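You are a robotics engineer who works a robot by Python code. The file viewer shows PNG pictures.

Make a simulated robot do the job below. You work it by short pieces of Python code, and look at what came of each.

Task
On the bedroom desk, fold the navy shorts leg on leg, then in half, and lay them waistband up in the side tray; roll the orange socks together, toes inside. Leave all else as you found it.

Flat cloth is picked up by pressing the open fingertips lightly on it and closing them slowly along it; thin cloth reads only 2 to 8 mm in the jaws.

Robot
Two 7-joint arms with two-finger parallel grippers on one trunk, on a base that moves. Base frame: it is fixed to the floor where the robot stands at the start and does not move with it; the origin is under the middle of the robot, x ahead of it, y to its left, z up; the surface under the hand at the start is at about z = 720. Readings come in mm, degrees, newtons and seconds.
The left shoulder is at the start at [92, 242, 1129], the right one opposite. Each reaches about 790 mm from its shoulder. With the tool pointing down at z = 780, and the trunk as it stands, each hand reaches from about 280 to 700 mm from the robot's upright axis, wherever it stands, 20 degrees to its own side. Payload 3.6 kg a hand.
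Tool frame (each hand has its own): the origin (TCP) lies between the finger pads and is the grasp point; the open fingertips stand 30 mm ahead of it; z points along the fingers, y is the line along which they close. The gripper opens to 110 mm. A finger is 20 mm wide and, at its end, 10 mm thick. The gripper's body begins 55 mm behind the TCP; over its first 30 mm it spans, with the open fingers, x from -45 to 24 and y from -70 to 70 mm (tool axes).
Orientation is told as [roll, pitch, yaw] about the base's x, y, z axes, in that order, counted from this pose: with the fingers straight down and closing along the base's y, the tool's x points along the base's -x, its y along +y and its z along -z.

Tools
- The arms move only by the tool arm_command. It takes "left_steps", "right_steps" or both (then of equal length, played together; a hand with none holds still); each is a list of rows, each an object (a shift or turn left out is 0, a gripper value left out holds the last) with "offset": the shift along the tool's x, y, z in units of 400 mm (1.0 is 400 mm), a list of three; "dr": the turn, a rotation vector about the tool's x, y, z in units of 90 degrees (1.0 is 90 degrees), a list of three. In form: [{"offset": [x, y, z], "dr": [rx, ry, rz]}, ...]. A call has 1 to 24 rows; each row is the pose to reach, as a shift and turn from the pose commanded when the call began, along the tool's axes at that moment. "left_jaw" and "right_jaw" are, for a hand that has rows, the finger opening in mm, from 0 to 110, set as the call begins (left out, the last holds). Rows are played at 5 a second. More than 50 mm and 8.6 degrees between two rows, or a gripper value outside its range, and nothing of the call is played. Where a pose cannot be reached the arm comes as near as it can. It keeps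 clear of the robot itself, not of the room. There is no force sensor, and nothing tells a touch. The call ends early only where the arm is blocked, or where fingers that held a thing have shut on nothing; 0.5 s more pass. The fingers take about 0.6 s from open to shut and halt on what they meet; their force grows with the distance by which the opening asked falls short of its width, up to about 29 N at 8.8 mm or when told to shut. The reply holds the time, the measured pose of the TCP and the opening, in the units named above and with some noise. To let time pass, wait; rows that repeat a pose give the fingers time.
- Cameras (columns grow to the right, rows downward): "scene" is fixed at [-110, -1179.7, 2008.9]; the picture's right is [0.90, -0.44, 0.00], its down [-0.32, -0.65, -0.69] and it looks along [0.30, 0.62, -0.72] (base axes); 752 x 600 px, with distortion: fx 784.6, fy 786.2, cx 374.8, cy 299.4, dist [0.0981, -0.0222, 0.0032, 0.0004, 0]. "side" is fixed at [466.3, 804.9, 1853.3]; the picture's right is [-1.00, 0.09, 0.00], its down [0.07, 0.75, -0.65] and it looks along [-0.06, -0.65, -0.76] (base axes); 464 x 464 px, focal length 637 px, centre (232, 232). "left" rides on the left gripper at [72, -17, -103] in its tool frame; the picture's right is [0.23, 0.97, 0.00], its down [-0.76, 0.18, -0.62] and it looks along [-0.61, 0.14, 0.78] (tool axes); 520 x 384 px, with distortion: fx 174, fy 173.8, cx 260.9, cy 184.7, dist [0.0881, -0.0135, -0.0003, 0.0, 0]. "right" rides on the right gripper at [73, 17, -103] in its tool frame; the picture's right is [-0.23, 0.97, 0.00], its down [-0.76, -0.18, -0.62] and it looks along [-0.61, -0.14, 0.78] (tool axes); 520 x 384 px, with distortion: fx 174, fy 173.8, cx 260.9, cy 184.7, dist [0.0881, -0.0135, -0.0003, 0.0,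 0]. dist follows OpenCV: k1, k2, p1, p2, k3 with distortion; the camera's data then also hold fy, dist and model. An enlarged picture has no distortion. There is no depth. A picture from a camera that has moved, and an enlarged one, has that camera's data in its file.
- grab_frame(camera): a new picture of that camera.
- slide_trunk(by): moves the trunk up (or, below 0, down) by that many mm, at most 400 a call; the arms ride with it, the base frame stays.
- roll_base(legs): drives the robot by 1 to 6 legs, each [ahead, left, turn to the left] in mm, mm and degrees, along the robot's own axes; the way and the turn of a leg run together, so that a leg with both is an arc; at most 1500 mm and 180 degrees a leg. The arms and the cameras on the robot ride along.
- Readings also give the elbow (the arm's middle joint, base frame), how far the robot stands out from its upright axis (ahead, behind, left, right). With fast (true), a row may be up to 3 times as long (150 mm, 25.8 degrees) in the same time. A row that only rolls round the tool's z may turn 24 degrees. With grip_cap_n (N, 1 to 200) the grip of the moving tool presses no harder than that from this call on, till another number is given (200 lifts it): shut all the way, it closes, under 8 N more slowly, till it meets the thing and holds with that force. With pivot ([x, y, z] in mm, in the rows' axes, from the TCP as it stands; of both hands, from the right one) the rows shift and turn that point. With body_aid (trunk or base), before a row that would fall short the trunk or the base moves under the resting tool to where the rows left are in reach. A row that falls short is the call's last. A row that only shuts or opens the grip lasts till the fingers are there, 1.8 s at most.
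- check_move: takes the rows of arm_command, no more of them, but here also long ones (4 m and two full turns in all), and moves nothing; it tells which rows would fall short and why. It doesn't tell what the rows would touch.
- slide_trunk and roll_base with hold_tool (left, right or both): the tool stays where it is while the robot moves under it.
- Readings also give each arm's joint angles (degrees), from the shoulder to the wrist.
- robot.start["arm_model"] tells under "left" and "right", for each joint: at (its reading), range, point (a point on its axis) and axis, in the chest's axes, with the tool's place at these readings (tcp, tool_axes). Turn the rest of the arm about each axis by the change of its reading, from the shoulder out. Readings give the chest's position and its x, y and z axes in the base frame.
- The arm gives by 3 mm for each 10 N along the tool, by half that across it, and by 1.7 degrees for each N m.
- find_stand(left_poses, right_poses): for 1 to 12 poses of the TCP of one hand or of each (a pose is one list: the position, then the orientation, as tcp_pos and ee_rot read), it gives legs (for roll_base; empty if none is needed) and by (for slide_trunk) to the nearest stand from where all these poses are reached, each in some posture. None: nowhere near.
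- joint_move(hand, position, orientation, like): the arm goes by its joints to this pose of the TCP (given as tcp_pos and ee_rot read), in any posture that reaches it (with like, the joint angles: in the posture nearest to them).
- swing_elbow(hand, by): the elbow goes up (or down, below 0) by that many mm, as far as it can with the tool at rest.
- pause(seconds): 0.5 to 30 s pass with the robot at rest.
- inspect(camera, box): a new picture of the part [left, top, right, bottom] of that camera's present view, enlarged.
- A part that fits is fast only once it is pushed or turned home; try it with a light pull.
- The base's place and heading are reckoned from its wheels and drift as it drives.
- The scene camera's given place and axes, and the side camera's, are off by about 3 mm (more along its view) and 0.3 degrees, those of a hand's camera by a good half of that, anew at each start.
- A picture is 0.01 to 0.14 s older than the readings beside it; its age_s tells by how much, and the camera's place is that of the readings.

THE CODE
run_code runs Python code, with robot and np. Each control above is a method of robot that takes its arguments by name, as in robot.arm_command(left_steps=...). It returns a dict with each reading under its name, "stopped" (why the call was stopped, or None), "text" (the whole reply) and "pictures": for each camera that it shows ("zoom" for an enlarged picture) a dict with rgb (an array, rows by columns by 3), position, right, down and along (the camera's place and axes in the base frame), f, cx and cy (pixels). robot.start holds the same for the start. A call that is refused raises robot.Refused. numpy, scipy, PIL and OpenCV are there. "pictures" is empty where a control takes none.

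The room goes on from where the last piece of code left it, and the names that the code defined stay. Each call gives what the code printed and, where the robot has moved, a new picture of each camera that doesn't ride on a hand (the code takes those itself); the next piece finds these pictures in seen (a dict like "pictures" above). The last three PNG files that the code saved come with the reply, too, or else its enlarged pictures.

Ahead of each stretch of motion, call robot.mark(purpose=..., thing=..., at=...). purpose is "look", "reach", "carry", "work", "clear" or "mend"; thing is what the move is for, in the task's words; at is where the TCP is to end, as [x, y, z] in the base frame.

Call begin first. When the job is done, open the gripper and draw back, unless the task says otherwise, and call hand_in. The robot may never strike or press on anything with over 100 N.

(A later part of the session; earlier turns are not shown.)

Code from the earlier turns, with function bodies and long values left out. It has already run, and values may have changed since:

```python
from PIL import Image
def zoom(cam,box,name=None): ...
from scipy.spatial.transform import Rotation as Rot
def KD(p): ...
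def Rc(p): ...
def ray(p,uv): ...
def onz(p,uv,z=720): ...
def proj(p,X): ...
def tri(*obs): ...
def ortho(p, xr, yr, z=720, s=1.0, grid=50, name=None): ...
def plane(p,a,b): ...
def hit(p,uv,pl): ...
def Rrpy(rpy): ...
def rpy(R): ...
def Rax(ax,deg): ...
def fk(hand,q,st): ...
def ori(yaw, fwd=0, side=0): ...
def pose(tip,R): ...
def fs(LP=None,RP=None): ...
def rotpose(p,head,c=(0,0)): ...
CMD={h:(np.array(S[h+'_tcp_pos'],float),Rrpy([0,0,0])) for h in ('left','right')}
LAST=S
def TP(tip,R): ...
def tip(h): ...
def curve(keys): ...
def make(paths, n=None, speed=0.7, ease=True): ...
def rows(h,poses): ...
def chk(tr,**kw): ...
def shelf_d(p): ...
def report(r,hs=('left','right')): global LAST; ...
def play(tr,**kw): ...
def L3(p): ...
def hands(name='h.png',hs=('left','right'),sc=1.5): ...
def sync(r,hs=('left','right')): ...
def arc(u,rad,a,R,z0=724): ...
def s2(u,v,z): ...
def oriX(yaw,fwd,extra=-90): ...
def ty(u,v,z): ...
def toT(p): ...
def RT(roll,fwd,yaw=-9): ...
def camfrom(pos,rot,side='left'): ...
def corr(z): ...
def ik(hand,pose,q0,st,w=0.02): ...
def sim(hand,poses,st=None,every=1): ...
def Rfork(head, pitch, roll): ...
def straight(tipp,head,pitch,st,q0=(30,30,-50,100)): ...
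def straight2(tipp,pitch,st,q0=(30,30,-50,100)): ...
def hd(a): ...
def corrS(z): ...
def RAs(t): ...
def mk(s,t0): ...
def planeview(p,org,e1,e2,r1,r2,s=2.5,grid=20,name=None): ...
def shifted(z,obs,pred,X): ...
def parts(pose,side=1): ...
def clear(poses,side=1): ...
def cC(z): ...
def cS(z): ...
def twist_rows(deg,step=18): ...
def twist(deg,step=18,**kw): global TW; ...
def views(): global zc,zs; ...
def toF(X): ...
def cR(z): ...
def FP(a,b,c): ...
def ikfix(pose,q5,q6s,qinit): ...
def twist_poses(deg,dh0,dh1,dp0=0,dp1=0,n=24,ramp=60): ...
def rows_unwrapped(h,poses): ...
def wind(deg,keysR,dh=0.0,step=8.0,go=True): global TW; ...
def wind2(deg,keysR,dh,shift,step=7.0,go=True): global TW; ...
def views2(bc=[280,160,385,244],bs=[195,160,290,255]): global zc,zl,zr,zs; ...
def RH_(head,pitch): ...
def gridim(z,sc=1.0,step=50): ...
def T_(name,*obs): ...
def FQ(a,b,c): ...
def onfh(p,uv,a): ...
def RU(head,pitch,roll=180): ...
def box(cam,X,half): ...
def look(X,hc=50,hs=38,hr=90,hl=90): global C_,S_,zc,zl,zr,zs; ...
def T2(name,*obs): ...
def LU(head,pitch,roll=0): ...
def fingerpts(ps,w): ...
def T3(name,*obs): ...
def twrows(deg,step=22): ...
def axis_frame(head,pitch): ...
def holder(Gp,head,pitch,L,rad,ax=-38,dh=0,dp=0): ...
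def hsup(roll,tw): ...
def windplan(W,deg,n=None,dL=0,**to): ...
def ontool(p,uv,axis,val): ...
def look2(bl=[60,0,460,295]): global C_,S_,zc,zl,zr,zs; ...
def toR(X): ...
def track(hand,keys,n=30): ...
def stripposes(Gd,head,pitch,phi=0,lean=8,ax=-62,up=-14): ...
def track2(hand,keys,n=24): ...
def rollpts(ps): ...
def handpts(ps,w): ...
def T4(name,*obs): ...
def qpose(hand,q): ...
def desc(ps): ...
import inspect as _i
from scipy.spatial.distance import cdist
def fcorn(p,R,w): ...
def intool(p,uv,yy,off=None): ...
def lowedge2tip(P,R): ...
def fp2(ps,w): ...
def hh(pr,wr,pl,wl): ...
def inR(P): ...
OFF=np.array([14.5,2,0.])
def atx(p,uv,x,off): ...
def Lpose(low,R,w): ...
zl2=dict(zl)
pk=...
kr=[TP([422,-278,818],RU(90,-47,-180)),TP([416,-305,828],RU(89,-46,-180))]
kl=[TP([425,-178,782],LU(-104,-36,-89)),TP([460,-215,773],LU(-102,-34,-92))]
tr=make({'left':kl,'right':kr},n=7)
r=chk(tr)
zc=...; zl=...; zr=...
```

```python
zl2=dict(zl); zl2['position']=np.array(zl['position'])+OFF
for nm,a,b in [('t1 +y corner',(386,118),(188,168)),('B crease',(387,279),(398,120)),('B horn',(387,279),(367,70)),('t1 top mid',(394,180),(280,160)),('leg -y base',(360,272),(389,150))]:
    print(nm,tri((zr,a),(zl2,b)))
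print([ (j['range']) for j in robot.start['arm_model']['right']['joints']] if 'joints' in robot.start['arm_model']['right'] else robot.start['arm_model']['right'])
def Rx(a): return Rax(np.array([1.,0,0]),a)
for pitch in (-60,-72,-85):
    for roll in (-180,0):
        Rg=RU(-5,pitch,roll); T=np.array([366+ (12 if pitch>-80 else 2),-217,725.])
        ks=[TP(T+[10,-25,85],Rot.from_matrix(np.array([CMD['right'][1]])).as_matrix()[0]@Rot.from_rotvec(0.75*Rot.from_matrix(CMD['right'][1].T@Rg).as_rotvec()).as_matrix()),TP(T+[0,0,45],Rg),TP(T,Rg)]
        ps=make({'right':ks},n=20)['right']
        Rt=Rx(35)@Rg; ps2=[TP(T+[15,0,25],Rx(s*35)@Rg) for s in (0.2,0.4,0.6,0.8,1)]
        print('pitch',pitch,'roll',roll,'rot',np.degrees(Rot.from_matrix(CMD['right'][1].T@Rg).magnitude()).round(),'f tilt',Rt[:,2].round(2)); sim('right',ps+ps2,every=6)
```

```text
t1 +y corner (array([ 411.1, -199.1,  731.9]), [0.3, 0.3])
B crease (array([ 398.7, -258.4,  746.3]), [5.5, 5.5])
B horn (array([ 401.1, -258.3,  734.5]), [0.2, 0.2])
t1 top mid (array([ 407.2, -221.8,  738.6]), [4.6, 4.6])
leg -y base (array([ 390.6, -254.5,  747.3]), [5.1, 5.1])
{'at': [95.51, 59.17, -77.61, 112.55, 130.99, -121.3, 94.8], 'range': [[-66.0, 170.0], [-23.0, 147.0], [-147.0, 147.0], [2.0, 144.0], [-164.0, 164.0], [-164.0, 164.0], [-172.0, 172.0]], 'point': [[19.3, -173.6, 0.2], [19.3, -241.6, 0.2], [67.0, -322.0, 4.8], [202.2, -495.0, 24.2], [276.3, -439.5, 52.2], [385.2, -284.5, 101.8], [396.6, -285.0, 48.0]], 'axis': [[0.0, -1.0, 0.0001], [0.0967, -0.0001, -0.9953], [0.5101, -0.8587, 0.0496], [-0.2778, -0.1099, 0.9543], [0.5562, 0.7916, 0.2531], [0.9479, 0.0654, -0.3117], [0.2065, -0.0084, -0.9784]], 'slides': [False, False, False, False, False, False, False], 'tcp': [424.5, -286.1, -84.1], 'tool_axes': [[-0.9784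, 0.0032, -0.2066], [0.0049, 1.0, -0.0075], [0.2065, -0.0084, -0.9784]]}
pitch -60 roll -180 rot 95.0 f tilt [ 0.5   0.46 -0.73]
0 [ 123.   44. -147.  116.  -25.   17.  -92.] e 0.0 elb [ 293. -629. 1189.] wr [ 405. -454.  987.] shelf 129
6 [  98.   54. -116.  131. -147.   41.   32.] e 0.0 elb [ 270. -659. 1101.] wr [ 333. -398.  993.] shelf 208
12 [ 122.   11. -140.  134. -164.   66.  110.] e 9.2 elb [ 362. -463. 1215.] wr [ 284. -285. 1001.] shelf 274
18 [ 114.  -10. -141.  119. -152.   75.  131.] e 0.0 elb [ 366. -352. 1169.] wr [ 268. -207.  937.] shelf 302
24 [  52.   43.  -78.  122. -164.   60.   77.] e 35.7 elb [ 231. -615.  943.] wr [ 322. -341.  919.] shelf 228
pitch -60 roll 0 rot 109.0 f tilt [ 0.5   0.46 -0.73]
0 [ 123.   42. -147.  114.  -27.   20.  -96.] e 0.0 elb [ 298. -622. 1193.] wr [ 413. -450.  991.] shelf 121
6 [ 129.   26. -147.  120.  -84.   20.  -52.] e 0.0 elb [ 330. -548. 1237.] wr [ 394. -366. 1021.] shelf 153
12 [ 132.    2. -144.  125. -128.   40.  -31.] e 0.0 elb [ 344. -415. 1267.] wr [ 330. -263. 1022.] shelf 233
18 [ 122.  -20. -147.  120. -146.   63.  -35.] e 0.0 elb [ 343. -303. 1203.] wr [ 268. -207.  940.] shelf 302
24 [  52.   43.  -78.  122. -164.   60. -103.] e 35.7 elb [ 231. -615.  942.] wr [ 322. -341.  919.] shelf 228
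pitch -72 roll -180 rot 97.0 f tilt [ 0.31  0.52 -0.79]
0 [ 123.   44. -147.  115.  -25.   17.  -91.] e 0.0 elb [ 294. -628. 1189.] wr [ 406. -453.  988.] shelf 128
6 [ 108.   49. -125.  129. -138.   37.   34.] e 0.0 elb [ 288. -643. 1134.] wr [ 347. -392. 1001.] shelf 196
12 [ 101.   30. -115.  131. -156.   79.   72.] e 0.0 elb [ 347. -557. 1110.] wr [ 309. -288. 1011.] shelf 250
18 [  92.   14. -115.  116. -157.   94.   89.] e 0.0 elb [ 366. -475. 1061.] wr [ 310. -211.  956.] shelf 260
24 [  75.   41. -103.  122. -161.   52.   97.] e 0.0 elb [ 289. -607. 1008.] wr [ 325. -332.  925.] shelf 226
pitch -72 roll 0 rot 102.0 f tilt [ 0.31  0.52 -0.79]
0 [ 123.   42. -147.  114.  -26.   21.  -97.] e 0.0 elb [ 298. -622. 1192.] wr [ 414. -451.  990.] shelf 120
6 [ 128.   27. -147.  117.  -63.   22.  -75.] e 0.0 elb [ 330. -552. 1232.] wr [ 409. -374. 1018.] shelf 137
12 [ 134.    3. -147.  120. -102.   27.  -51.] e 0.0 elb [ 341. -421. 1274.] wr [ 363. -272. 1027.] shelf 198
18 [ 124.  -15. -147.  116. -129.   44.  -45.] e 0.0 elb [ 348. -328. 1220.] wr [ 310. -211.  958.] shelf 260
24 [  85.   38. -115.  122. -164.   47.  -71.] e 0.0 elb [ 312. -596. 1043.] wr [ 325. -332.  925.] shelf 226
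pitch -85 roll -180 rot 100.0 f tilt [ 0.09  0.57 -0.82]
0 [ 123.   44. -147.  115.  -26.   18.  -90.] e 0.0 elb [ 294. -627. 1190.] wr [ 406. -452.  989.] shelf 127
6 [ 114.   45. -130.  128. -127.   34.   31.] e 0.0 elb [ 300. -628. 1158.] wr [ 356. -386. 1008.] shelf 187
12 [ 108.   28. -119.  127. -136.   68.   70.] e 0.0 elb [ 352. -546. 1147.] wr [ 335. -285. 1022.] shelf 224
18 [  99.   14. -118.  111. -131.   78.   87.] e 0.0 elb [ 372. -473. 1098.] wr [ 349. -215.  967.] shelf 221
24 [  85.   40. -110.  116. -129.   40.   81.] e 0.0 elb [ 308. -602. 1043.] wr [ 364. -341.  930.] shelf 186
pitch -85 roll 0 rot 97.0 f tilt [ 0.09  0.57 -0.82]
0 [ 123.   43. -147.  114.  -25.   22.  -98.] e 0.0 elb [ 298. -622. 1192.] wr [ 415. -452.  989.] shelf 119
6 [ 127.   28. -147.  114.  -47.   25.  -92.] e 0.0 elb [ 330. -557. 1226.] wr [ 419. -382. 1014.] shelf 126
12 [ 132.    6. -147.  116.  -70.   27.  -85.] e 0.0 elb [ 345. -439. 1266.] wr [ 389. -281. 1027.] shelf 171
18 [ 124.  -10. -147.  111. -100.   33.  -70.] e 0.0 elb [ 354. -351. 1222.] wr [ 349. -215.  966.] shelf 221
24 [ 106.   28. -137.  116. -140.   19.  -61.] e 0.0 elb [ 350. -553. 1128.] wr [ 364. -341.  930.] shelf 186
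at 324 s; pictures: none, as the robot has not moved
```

```python
RG=RU(-4,-84,0); print(RG.round(2))
G=np.array([368,-218,725.])
R0=CMD['right'][1]; rv=Rot.from_matrix(R0.T@RG).as_rotvec()
def Rm(s): return R0@Rot.from_rotvec(s*rv).as_matrix()
kr=[TP([392,-268,826],Rm(0.45)),TP([370,-228,808],Rm(0.85)),TP(G+[-4,0,50],RG)]
tr=make({'right':kr},n=17)
print([float(hh(p,110,CMD['left'],84)) for p in tr['right']],clear(tr['right'],1)); sim('right',tr['right'],every=4)
pkR=pk+[10,0,0]
print([round(cdist(np.vstack([fp2(l,110),handpts(l,110)]),pkR).min()) for l in tr['right']])
r=chk(tr)
if 'every row is in reach' in r['text']:
    robot.mark(purpose='mend',thing='orange socks (turn the roll so the toes lie in its core)',at=[float(v) for v in kr[-1][0]])
    play(tr,right_jaw=110,grip_cap_n=200)
    zr=zoom('right',box('right',np.array([362,-218,740.]),110)); zl=zoom('left',box('left',np.array([372,-220,745.]),60))
    Image.fromarray(gridim(zl,2.2)).save('b.png'); Image.fromarray(gridim(zr,2.2)).save('a.png')
    ortho(zr,(280,440),(-300,-130),z=742,s=5,grid=20,name='c.png');
```

```text
[[-0.99  0.07  0.1 ]
 [ 0.07  1.   -0.01]
 [-0.1   0.   -0.99]]
[52.2, 45.9, 39.7, 34.4, 28.2, 21.9, 17.4, 16.7, 24.5, 33.0, 29.6, 26.9, 27.0, 20.2, 22.3, 32.8, 40.0] ('shelf', (66, 2, 'wrist'), 'desk', (130, 16, 'b+'))
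0 [ 123.   42. -147.  114.  -25.   22.  -98.] e 0.0 elb [ 298. -622. 1193.] wr [ 415. -451.  990.] shelf 119
4 [ 127.   33. -147.  114.  -42.   25.  -94.] e 0.0 elb [ 321. -579. 1219.] wr [ 421. -403. 1012.] shelf 121
8 [ 131.   18. -147.  116.  -58.   26.  -89.] e 0.0 elb [ 340. -503. 1255.] wr [ 408. -331. 1032.] shelf 145
12 [ 135.   -1. -147.  117.  -74.   26.  -81.] e 0.0 elb [ 339. -403. 1277.] wr [ 373. -257. 1030.] shelf 190
16 [ 131.  -12. -147.  115.  -96.   30.  -70.] e 0.0 elb [ 338. -341. 1255.] wr [ 341. -216.  994.] shelf 229
[73, 72, 71, 70, 69, 67, 64, 62, 59, 56, 52, 47, 43, 39, 31, 22, 15]
every row is in reach
right tcp [ 361.4 -217.5  805.2] rot [0.2, -6.0, -3.8] tip [ 365.4 -196.8  783.8] err [0.5 0.3 0.4] [ 46.   31.3 -81.7] w 110.1 elb [338.0, -343.0, 1254.9] q [130.8, -11.9, -146.9, 115.2, -97.1, 30.1, -69.6]
t 327.6 base [-29.9, -184.2, 0.2] chest [43.6, -182.5, 1132.5]
["right joints allow a turn about the tool's z of: [290.0, -100.0]"]
at 328 s; pictures: scene, side, b.png, a.png, c.png
```

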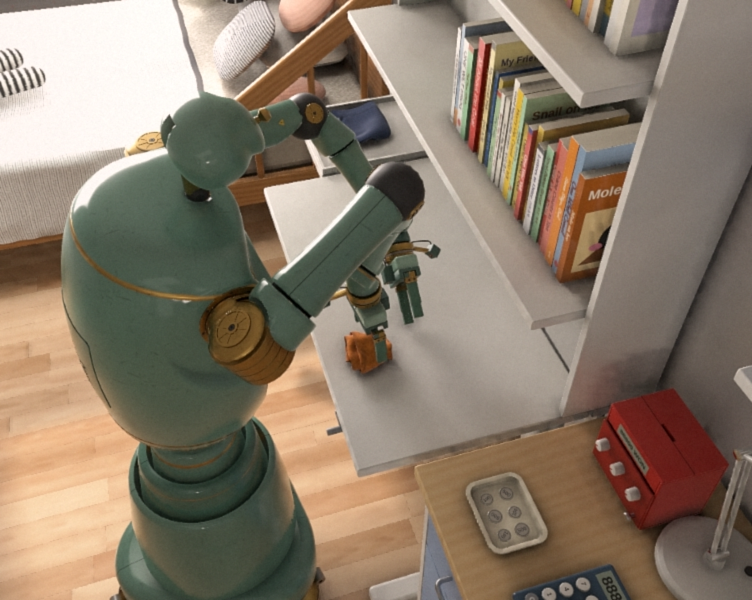

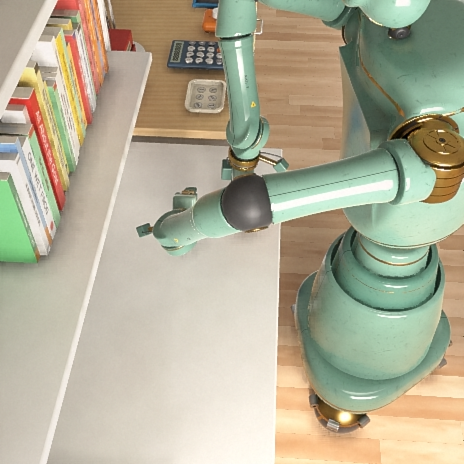

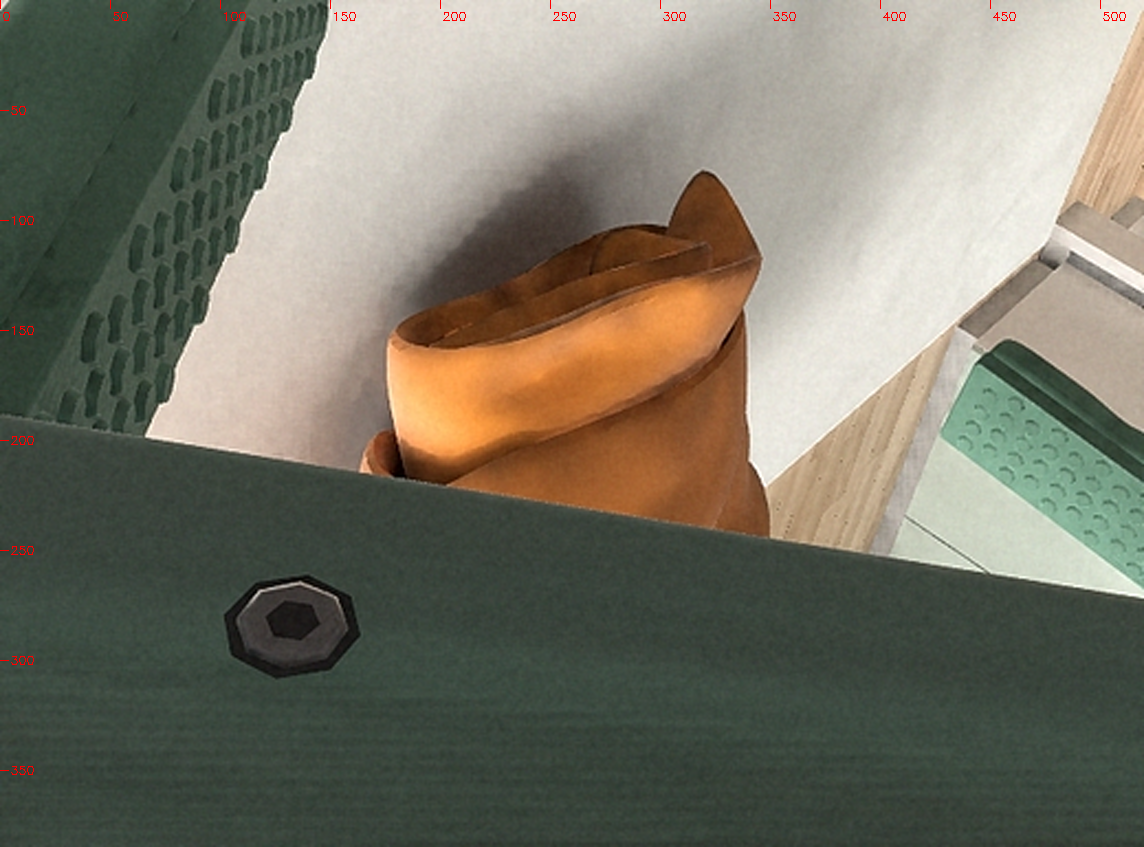

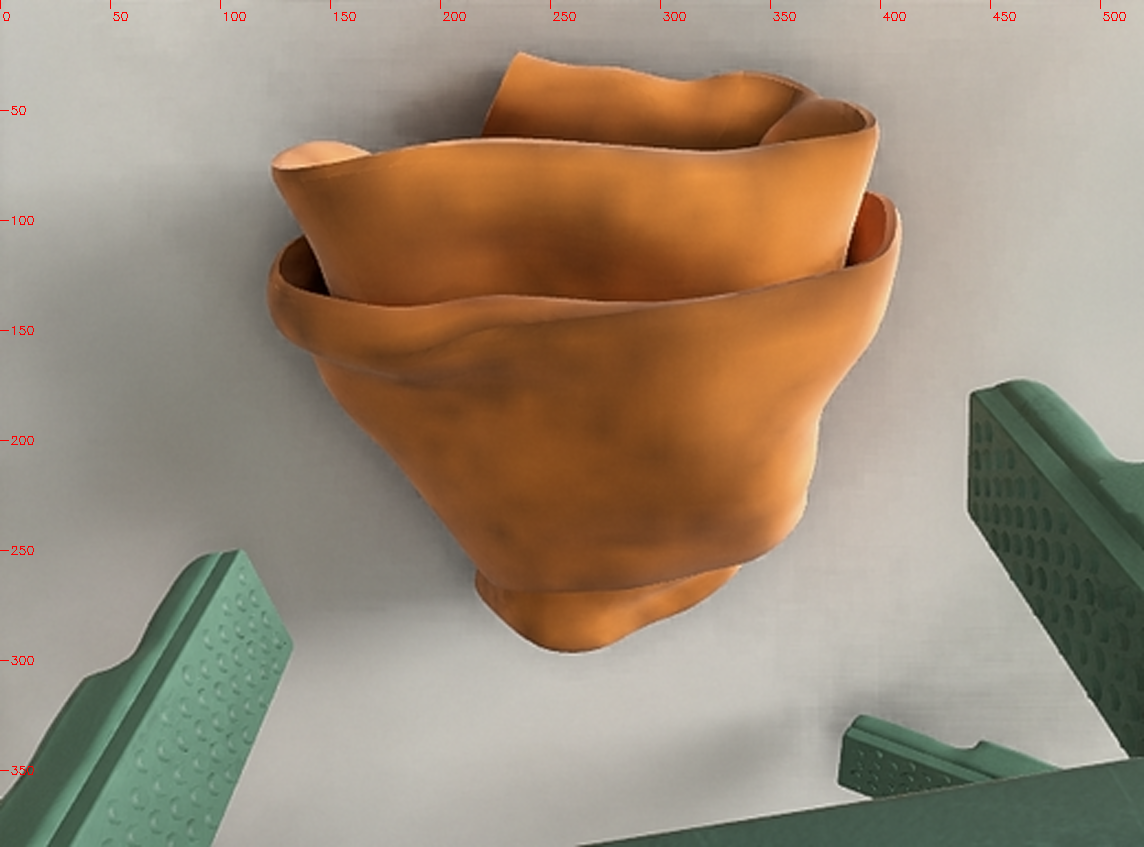

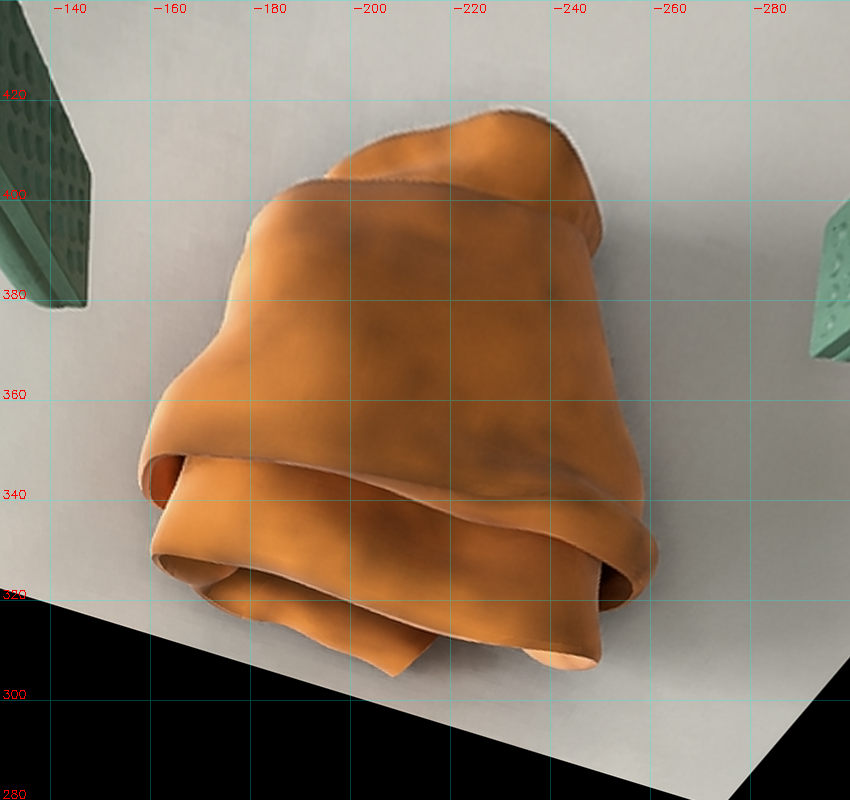

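```python
import types
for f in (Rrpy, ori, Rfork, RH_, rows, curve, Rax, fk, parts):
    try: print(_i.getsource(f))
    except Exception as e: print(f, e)
mine={'R0','Rx','Rm','G','rv','RG','T','P','R','E','F','L_','R_','pk','dn','db','t0','b0','le','cl','im','fc','pts','keys','end','lobe','cam','d','u','v','X','D','ks','ps','ps2','Rt','Rg','l0','r0','R2','R3','R4','RP','Pin','kl','kr','fl','fr'}
for n,f in list(globals().items()):
    if isinstance(f,types.FunctionType):
        hit=set(f.__code__.co_names)&mine
        for c in f.__code__.co_consts:
            if isinstance(c,types.CodeType): hit|=set(c.co_names)&mine
        if hit-{'T'}: print(n,hit)
```

```text
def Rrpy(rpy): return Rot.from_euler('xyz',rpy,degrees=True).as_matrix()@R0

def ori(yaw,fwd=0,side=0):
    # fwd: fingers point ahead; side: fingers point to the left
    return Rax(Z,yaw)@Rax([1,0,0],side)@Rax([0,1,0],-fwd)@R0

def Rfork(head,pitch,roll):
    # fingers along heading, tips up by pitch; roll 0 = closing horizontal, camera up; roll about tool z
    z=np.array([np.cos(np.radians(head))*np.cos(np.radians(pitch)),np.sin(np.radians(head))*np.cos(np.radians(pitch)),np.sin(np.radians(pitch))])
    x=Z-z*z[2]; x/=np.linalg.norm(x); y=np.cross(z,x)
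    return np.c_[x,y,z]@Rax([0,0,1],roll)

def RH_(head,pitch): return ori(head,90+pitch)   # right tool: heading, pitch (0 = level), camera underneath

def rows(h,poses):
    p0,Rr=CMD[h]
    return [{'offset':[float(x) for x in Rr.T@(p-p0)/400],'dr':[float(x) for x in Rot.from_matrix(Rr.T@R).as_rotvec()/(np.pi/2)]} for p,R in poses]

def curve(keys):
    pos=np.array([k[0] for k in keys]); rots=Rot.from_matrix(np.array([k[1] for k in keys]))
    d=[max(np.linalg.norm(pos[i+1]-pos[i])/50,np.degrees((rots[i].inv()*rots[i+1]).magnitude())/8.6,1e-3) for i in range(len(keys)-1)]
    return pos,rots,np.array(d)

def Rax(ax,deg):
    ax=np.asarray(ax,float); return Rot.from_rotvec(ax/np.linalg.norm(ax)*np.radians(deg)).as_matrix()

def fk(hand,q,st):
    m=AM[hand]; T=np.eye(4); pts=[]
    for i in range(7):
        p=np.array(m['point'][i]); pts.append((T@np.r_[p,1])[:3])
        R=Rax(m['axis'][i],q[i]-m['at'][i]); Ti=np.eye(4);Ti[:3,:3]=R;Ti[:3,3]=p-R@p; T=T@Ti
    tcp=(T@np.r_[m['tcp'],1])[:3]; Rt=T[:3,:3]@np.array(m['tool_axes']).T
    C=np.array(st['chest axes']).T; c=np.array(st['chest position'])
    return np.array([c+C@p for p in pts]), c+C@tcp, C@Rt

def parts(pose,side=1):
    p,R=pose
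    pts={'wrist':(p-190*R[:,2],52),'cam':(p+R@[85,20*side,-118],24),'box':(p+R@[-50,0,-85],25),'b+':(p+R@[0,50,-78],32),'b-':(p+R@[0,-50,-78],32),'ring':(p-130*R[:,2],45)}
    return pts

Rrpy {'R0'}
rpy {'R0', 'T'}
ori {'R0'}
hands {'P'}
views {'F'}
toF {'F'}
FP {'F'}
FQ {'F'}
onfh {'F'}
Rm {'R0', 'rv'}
at 328 s; pictures: none, as the robot has not moved
```

```python
Rstart=R0; R0=np.diag([-1.,1,-1]); del Rm
report(LAST,('right',)); print(np.abs(RU(-4,-84,0)-RG).max())
G=np.array([370,-212.5,725.]); RG=RU(-6,-84,0)
tr=make({'right':[TP(G+[-2,0,32],RG),TP(G,RG)]},n=5)
print([round(np.min(cdist(fp2(l,110),np.array([[x,y,745] for x,y in ((345,-158),(360,-164),(372,-173),(390,-180),(340,-258),(360,-254),(380,-250))],float)))) for l in tr['right']],[float(hh(p,110,CMD['left'],84)) for p in tr['right']])
r=chk(tr)
if 'every row is in reach' in r['text']:
    robot.mark(purpose='mend',thing='orange socks (turn the roll so the toes lie in its core)',at=[float(v) for v in tr['right'][-1][0]])
    r=play(tr)
    if not r['stopped']:
        tr={'right':[TP(G+[0,0,d],RG) for d in (0,0,0,0,0.3,1.2,2.8,4.8,6.5,7)]}
        play(tr,right_jaw=60,grip_cap_n=16)
    zr=zoom('right',box('right',np.array([358,-212,745.]),125)); zl=zoom('left',box('left',np.array([372,-220,745.]),55))
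    Image.fromarray(gridim(zl,2.2)).save('b.png'); Image.fromarray(gridim(zr,2.2)).save('a.png')
    zc=zoom('scene',box('scene',np.array([362,-215,745.]),40)); Image.fromarray(gridim(zc,1.3)).save('c.png')
```

```text
right tcp [ 361.4 -217.5  805.2] rot [0.2, -6.0, -3.8] tip [ 364.5 -217.6  775.4] err [0.5 0.3 0.4] [ 0.2 -0.   0.2] w 110.1 elb [338.0, -343.0, 1254.9] q [130.8, -11.9, -146.9, 115.2, -97.1, 30.1, -69.6]
t 327.6 base [-29.9, -184.2, 0.2] chest [43.6, -182.5, 1132.5]
0.0
[22, 14, 9, 9, 8] [35.6, 32.5, 35.4, 33.6, 34.1]
every row is in reach
right tcp [ 366.7 -211.8  754.6] rot [0.1, -5.9, -5.7] tip [ 369.8 -212.1  724.8] err [-0.2  0.4 -0.2] [0.1 0.1 0.3] w 110.1 elb [363.1, -357.9, 1192.8] q [118.0, -9.0, -145.7, 107.9, -108.3, 38.2, -68.0]
t 329.0 base [-30.0, -184.2, 0.2] chest [43.4, -182.5, 1132.7]
["right joints allow a turn about the tool's z of: [290.0, -100.0]"]
right tcp [ 366.7 -211.2  762.3] rot [-0.1, -5.9, -5.8] tip [ 369.8 -211.6  732.5] err [-0.2  1.   0.5] [-0.1  0.1  0.2] w 59.8 elb [372.0, -392.2, 1174.0] q [113.7, -2.1, -138.8, 108.5, -114.2, 49.3, -74.2]
t 333.4 base [-30.0, -184.2, 0.2] chest [43.2, -182.6, 1133.7]
["right joints allow a turn about the tool's z of: [290.0, -100.0]"]
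at 333 s; pictures: scene, side, b.png, a.png, c.png
```

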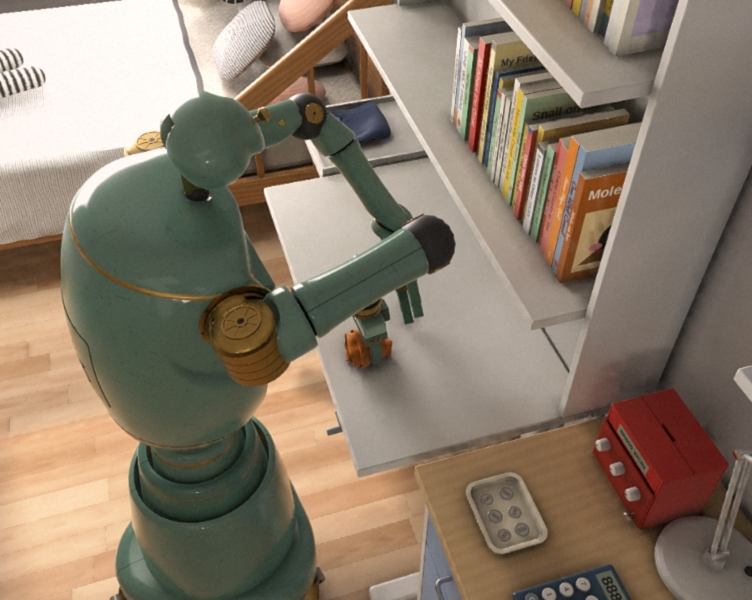

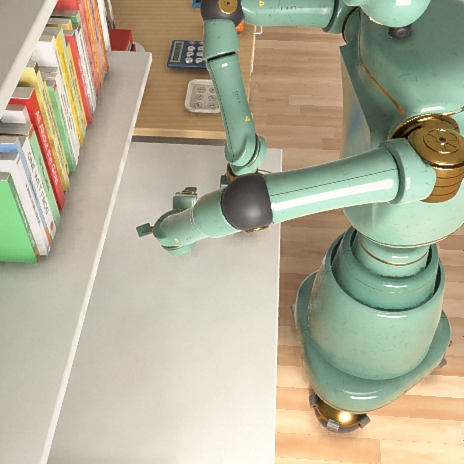

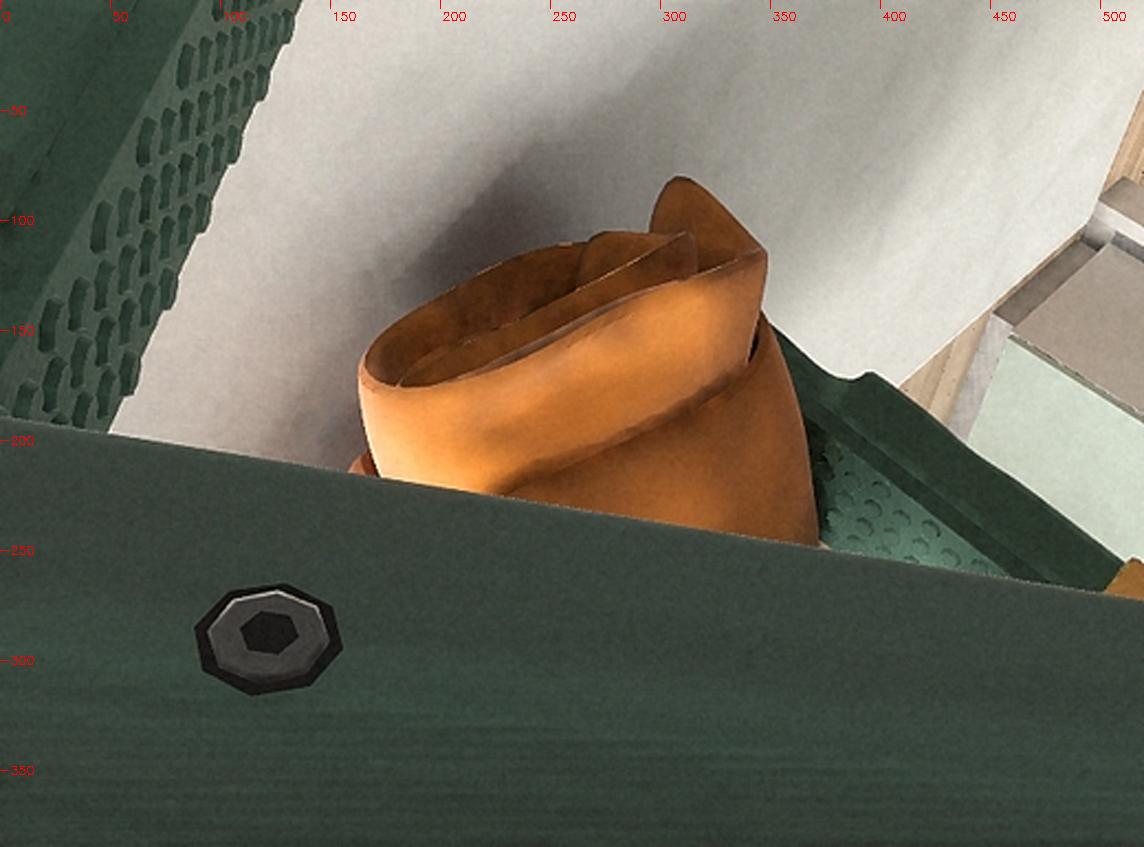

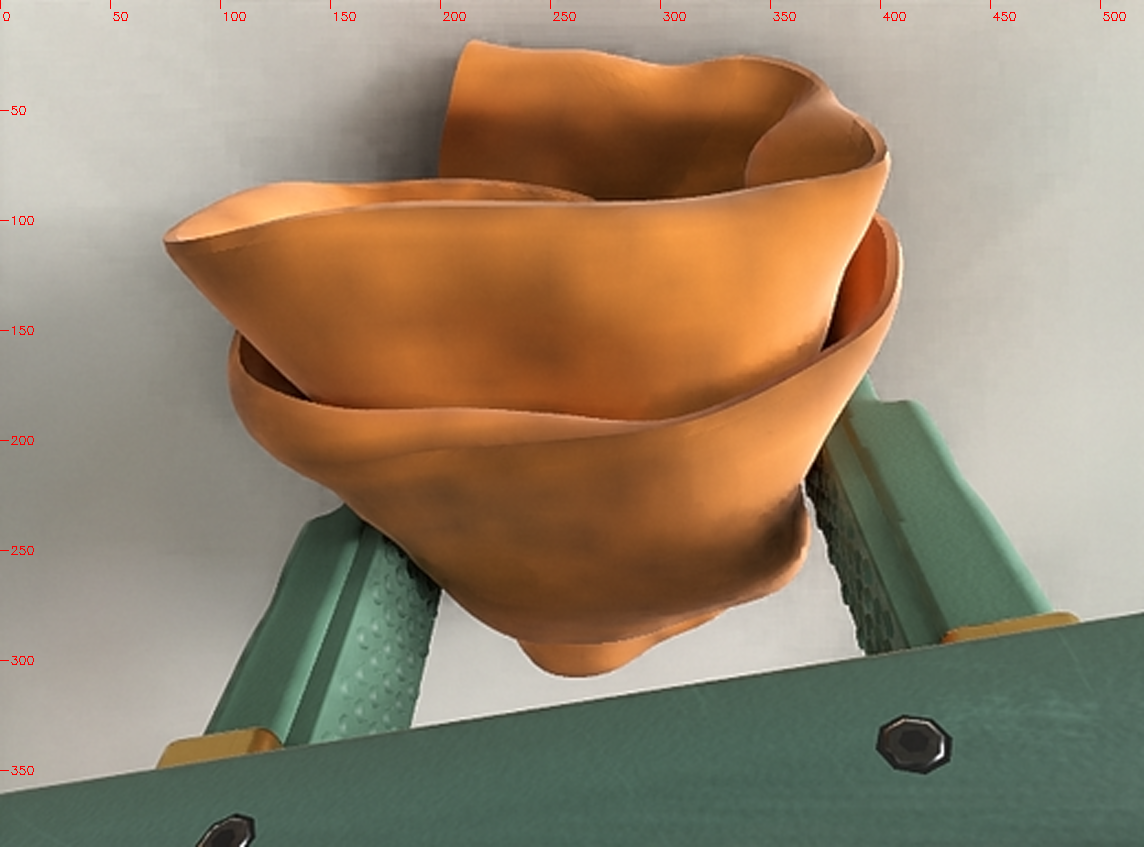

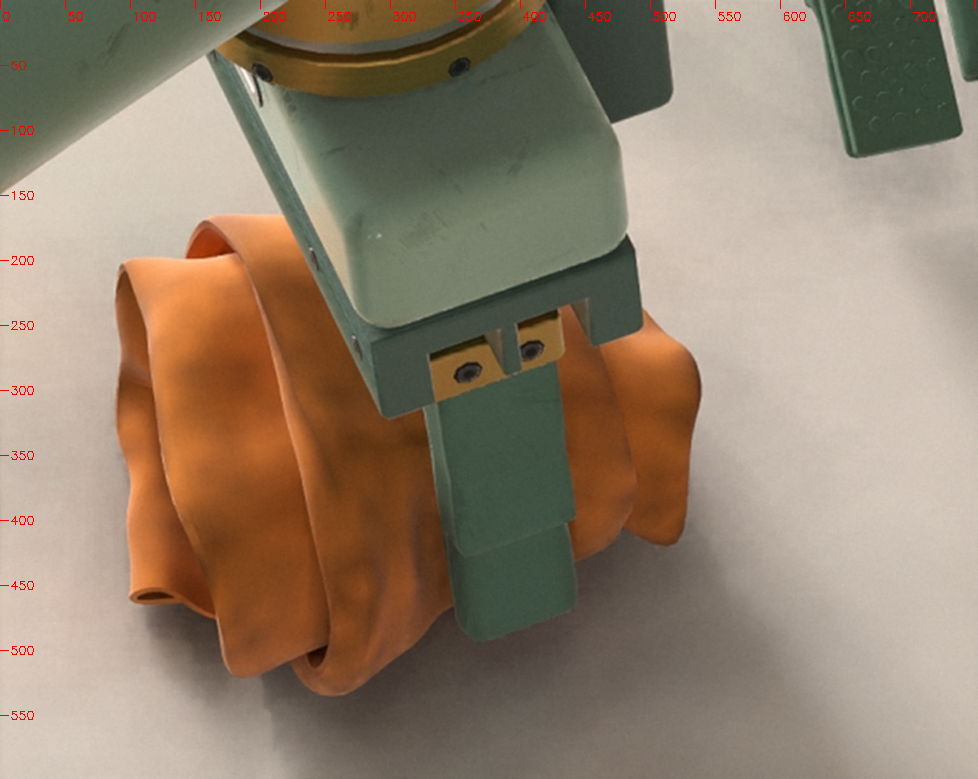

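```python
C_=cC(zc)
for nm,a,b in [('A -y heel',(76,110),(185,518)),('A +y top',(403,70),(95,205)),('A cuff corner',(215,20),(100,460)),('B -y',(107,160),(250,530)),('B +y',(405,105),(158,170)),('A top mid',(250,92),(135,385)),('B top mid',(270,190),(225,340))]:
    print(nm,tri((zr,a),(C_,b)))
pR,RR_=np.array(LAST['right_tcp_pos']),Rrpy(LAST['right_ee_rot'])
for a in(-10,10):
    X=pR+RR_@[a,-41,30]; print(X.round(1),proj(C_,X).round())
zr_w=zoom('right',box('right',np.array([335,-212,745.]),90)); Image.fromarray(gridim(zr_w,2.2)).save('a.png')
zs=zoom('side',box('side',np.array([362,-215,745.]),40)); Image.fromarray(gridim(zs,1.5)).save('c.png')
```

```text
A -y heel (array([ 307.7, -252.5,  747. ]), [3.9, 3.9])
A +y top (array([ 327.2, -161.3,  749. ]), [4.1, 4.1])
A cuff corner (array([ 305.7, -209. ,  719.1]), [3.1, 3.1])
B -y (array([ 323.6, -256.9,  742.2]), [6.7, 6.7])
B +y (array([ 340. , -161.4,  751.3]), [0.6, 0.6])
A top mid (array([ 320.2, -204.2,  736.8]), [6.9, 6.9])
B top mid (array([ 341.6, -208.8,  753.3]), [10.7, 10.7])
[ 375.5 -253.4  733.6] [479. 446.]
[ 355.7 -251.3  731.5] [395. 476.]
at 333 s; pictures: a.png, c.png
```

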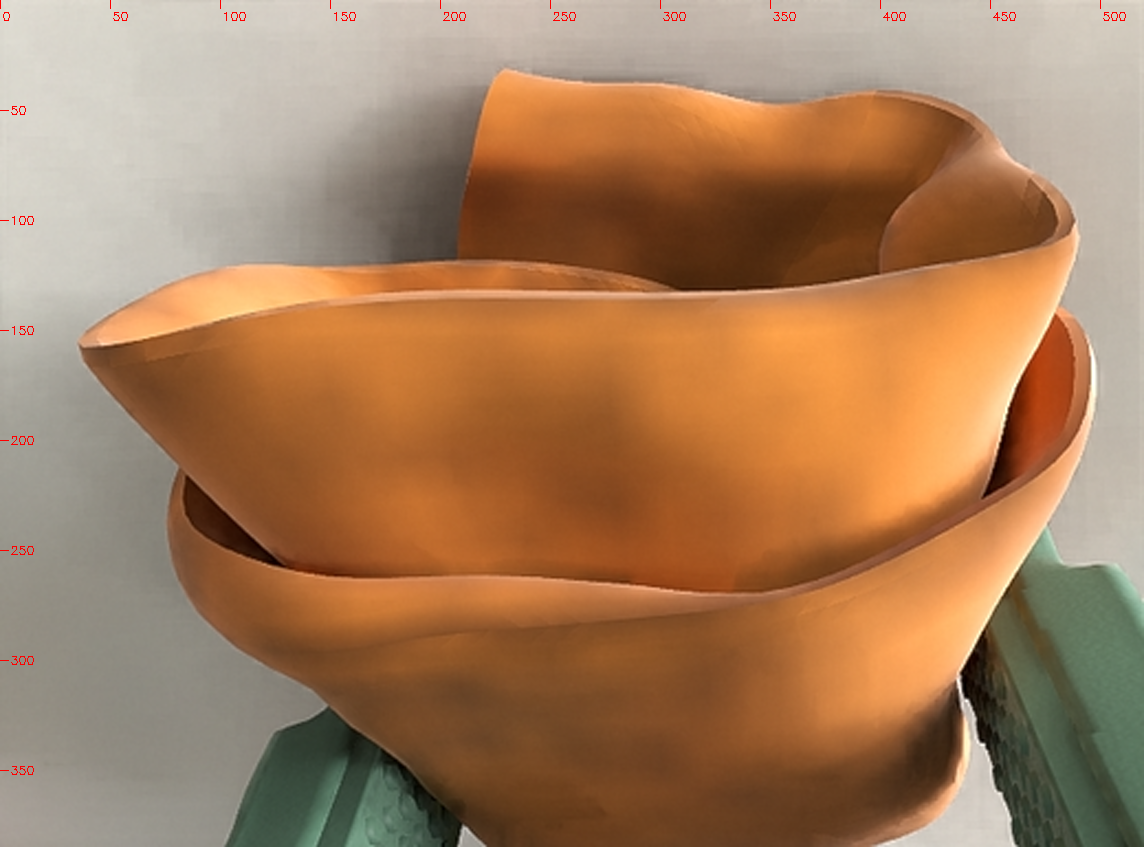

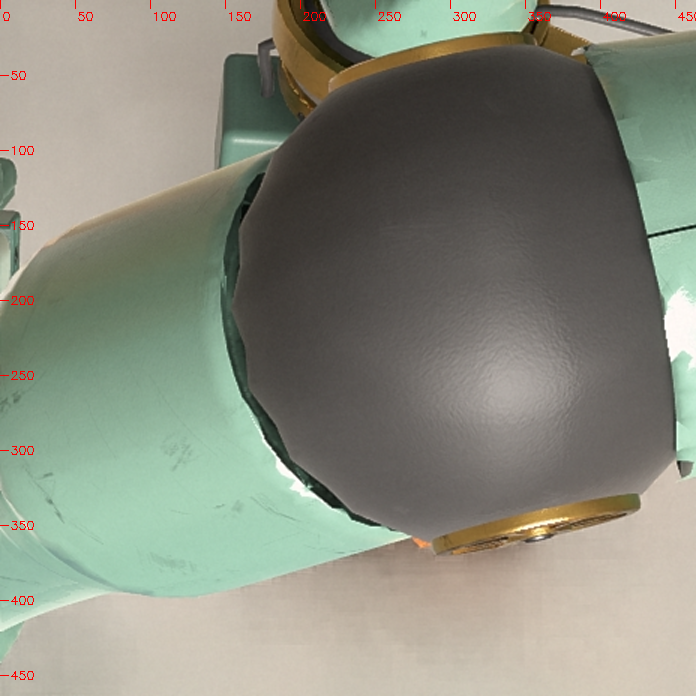

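```python
tr={'right':[TP(G+[0,0,d],RG) for d in (9,11.5,14,16,17)]}
robot.mark(purpose='work',thing='orange socks (round the roll so the toes lie in its core)',at=[float(v) for v in tr['right'][-1][0]])
play(tr,right_jaw=36)
def look3(X=(358,-212,750.)):
    global zr,zl,zc
    X=np.array(X,float)
    zr=zoom('right',box('right',X,130)); zl=zoom('left',box('left',X+[14,-8,0],58)); zc=zoom('scene',box('scene',X,40))
    Image.fromarray(gridim(zl,2.2)).save('b.png'); Image.fromarray(gridim(zr,2.2)).save('a.png'); Image.fromarray(gridim(zc,1.3)).save('c.png')
look3()
```

```text
right tcp [ 366.4 -211.4  772. ] rot [0.2, -6.0, -5.8] tip [ 369.5 -211.6  742.2] err [-0.5  0.8  0.2] [ 0.2 -0.   0.2] w 35.8 elb [374.1, -414.9, 1164.0] q [111.5, 2.4, -133.9, 109.9, -117.9, 56.3, -78.2]
t 334.7 base [-30.0, -184.2, 0.2] chest [43.2, -182.4, 1133.5]
["right joints allow a turn about the tool's z of: [290.0, -100.0]"]
at 335 s; pictures: scene, side, b.png, a.png, c.png
```

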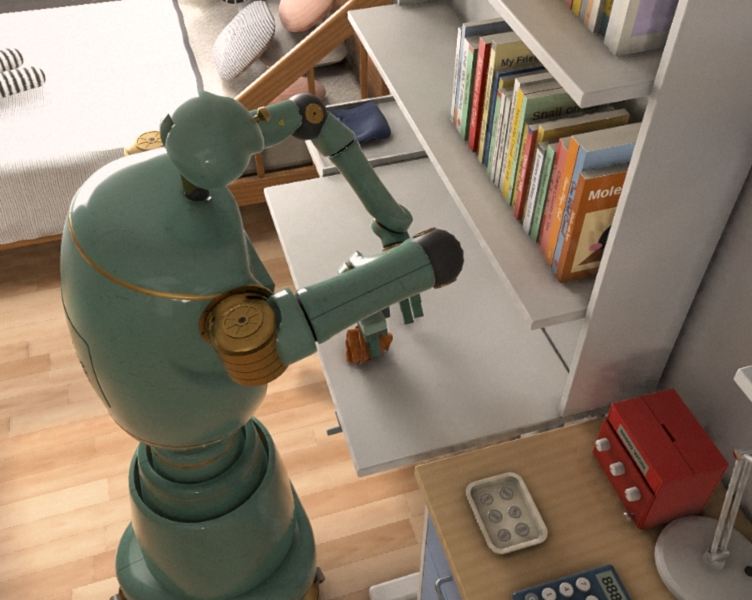

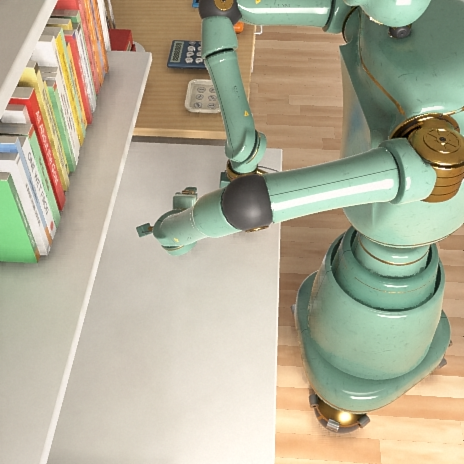

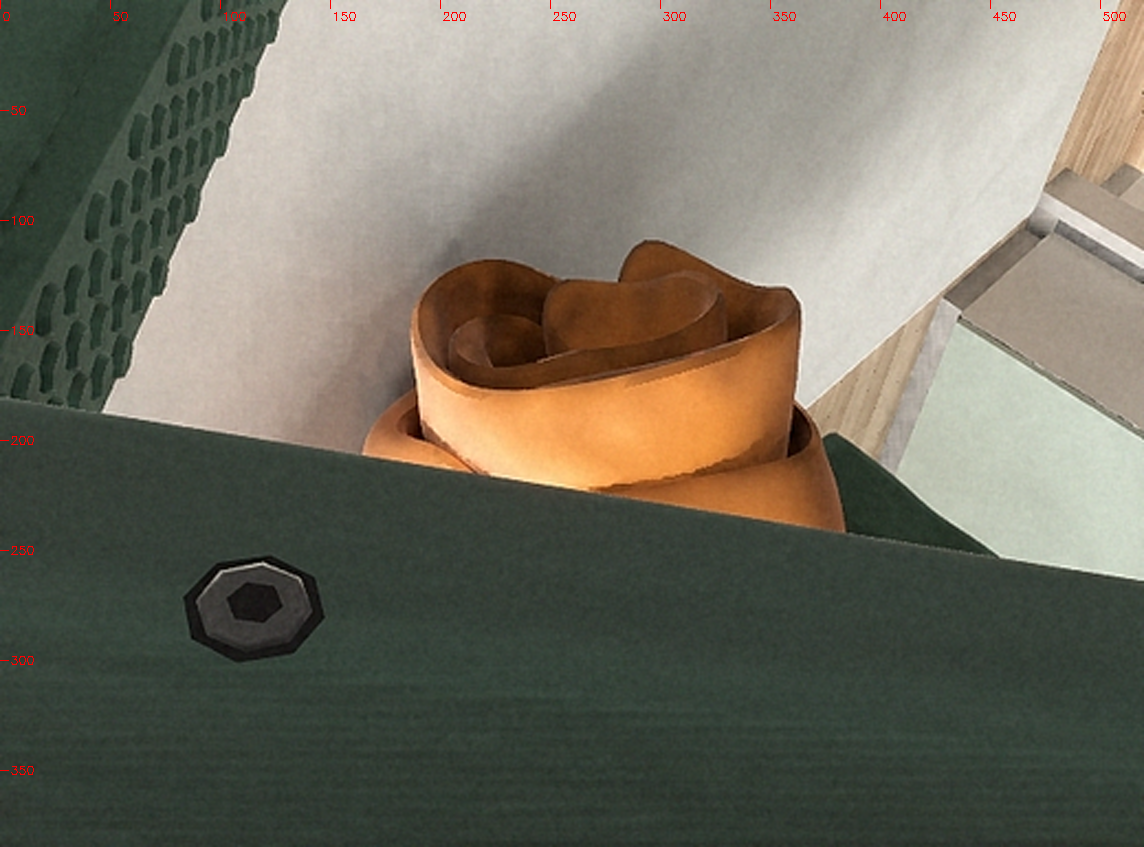

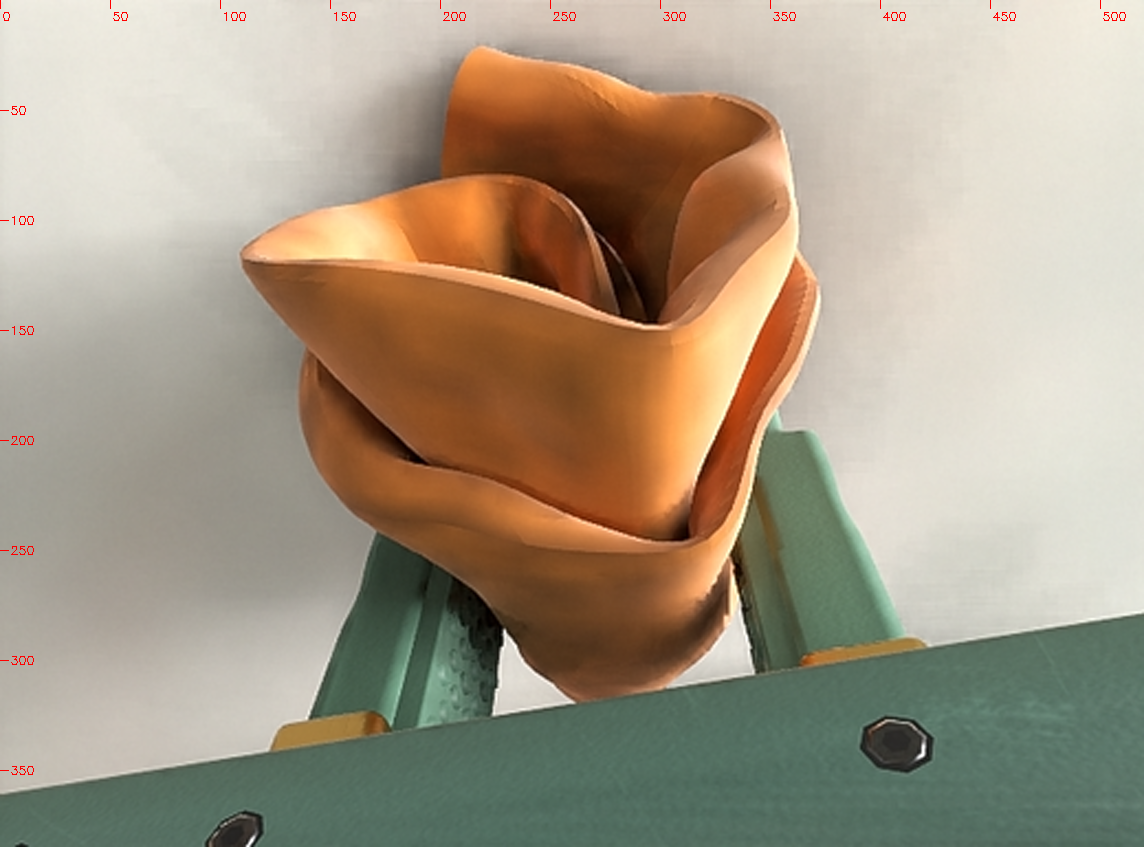

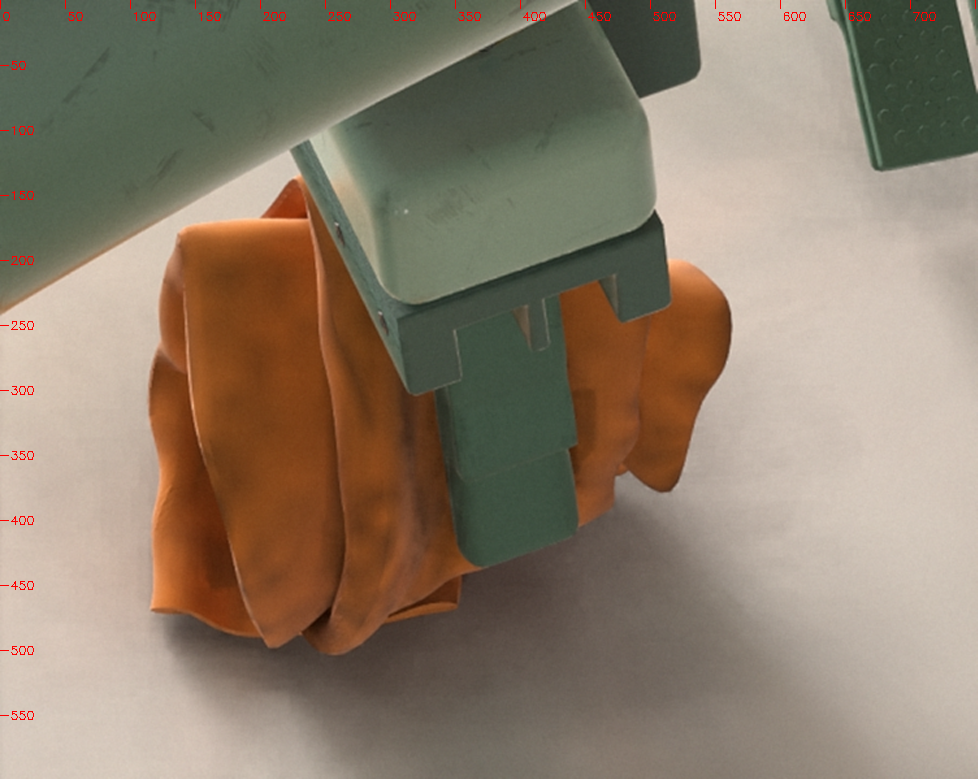

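```python
tr={'right':[TP(G+[0,0,d],RG) for d in (19,21.5,23.5,24)]}
robot.mark(purpose='work',thing='orange socks (round the roll so the toes lie in its core)',at=[float(v) for v in tr['right'][-1][0]])
play(tr,right_jaw=20)
look3((358,-212,755.))
```

```text
right tcp [ 366.8 -211.4  779. ] rot [0.2, -5.9, -5.7] tip [ 369.9 -211.6  749.2] err [-0.1  0.8  0.2] [0.2 0.1 0.3] w 19.2 elb [374.1, -417.0, 1169.0] q [112.5, 2.8, -133.4, 110.6, -117.1, 56.5, -78.7]
t 335.6 base [-30.0, -184.2, 0.2] chest [43.2, -182.4, 1133.5]
["right joints allow a turn about the tool's z of: [290.0, -100.0]"]
at 336 s; pictures: scene, side, b.png, a.png, c.png
```

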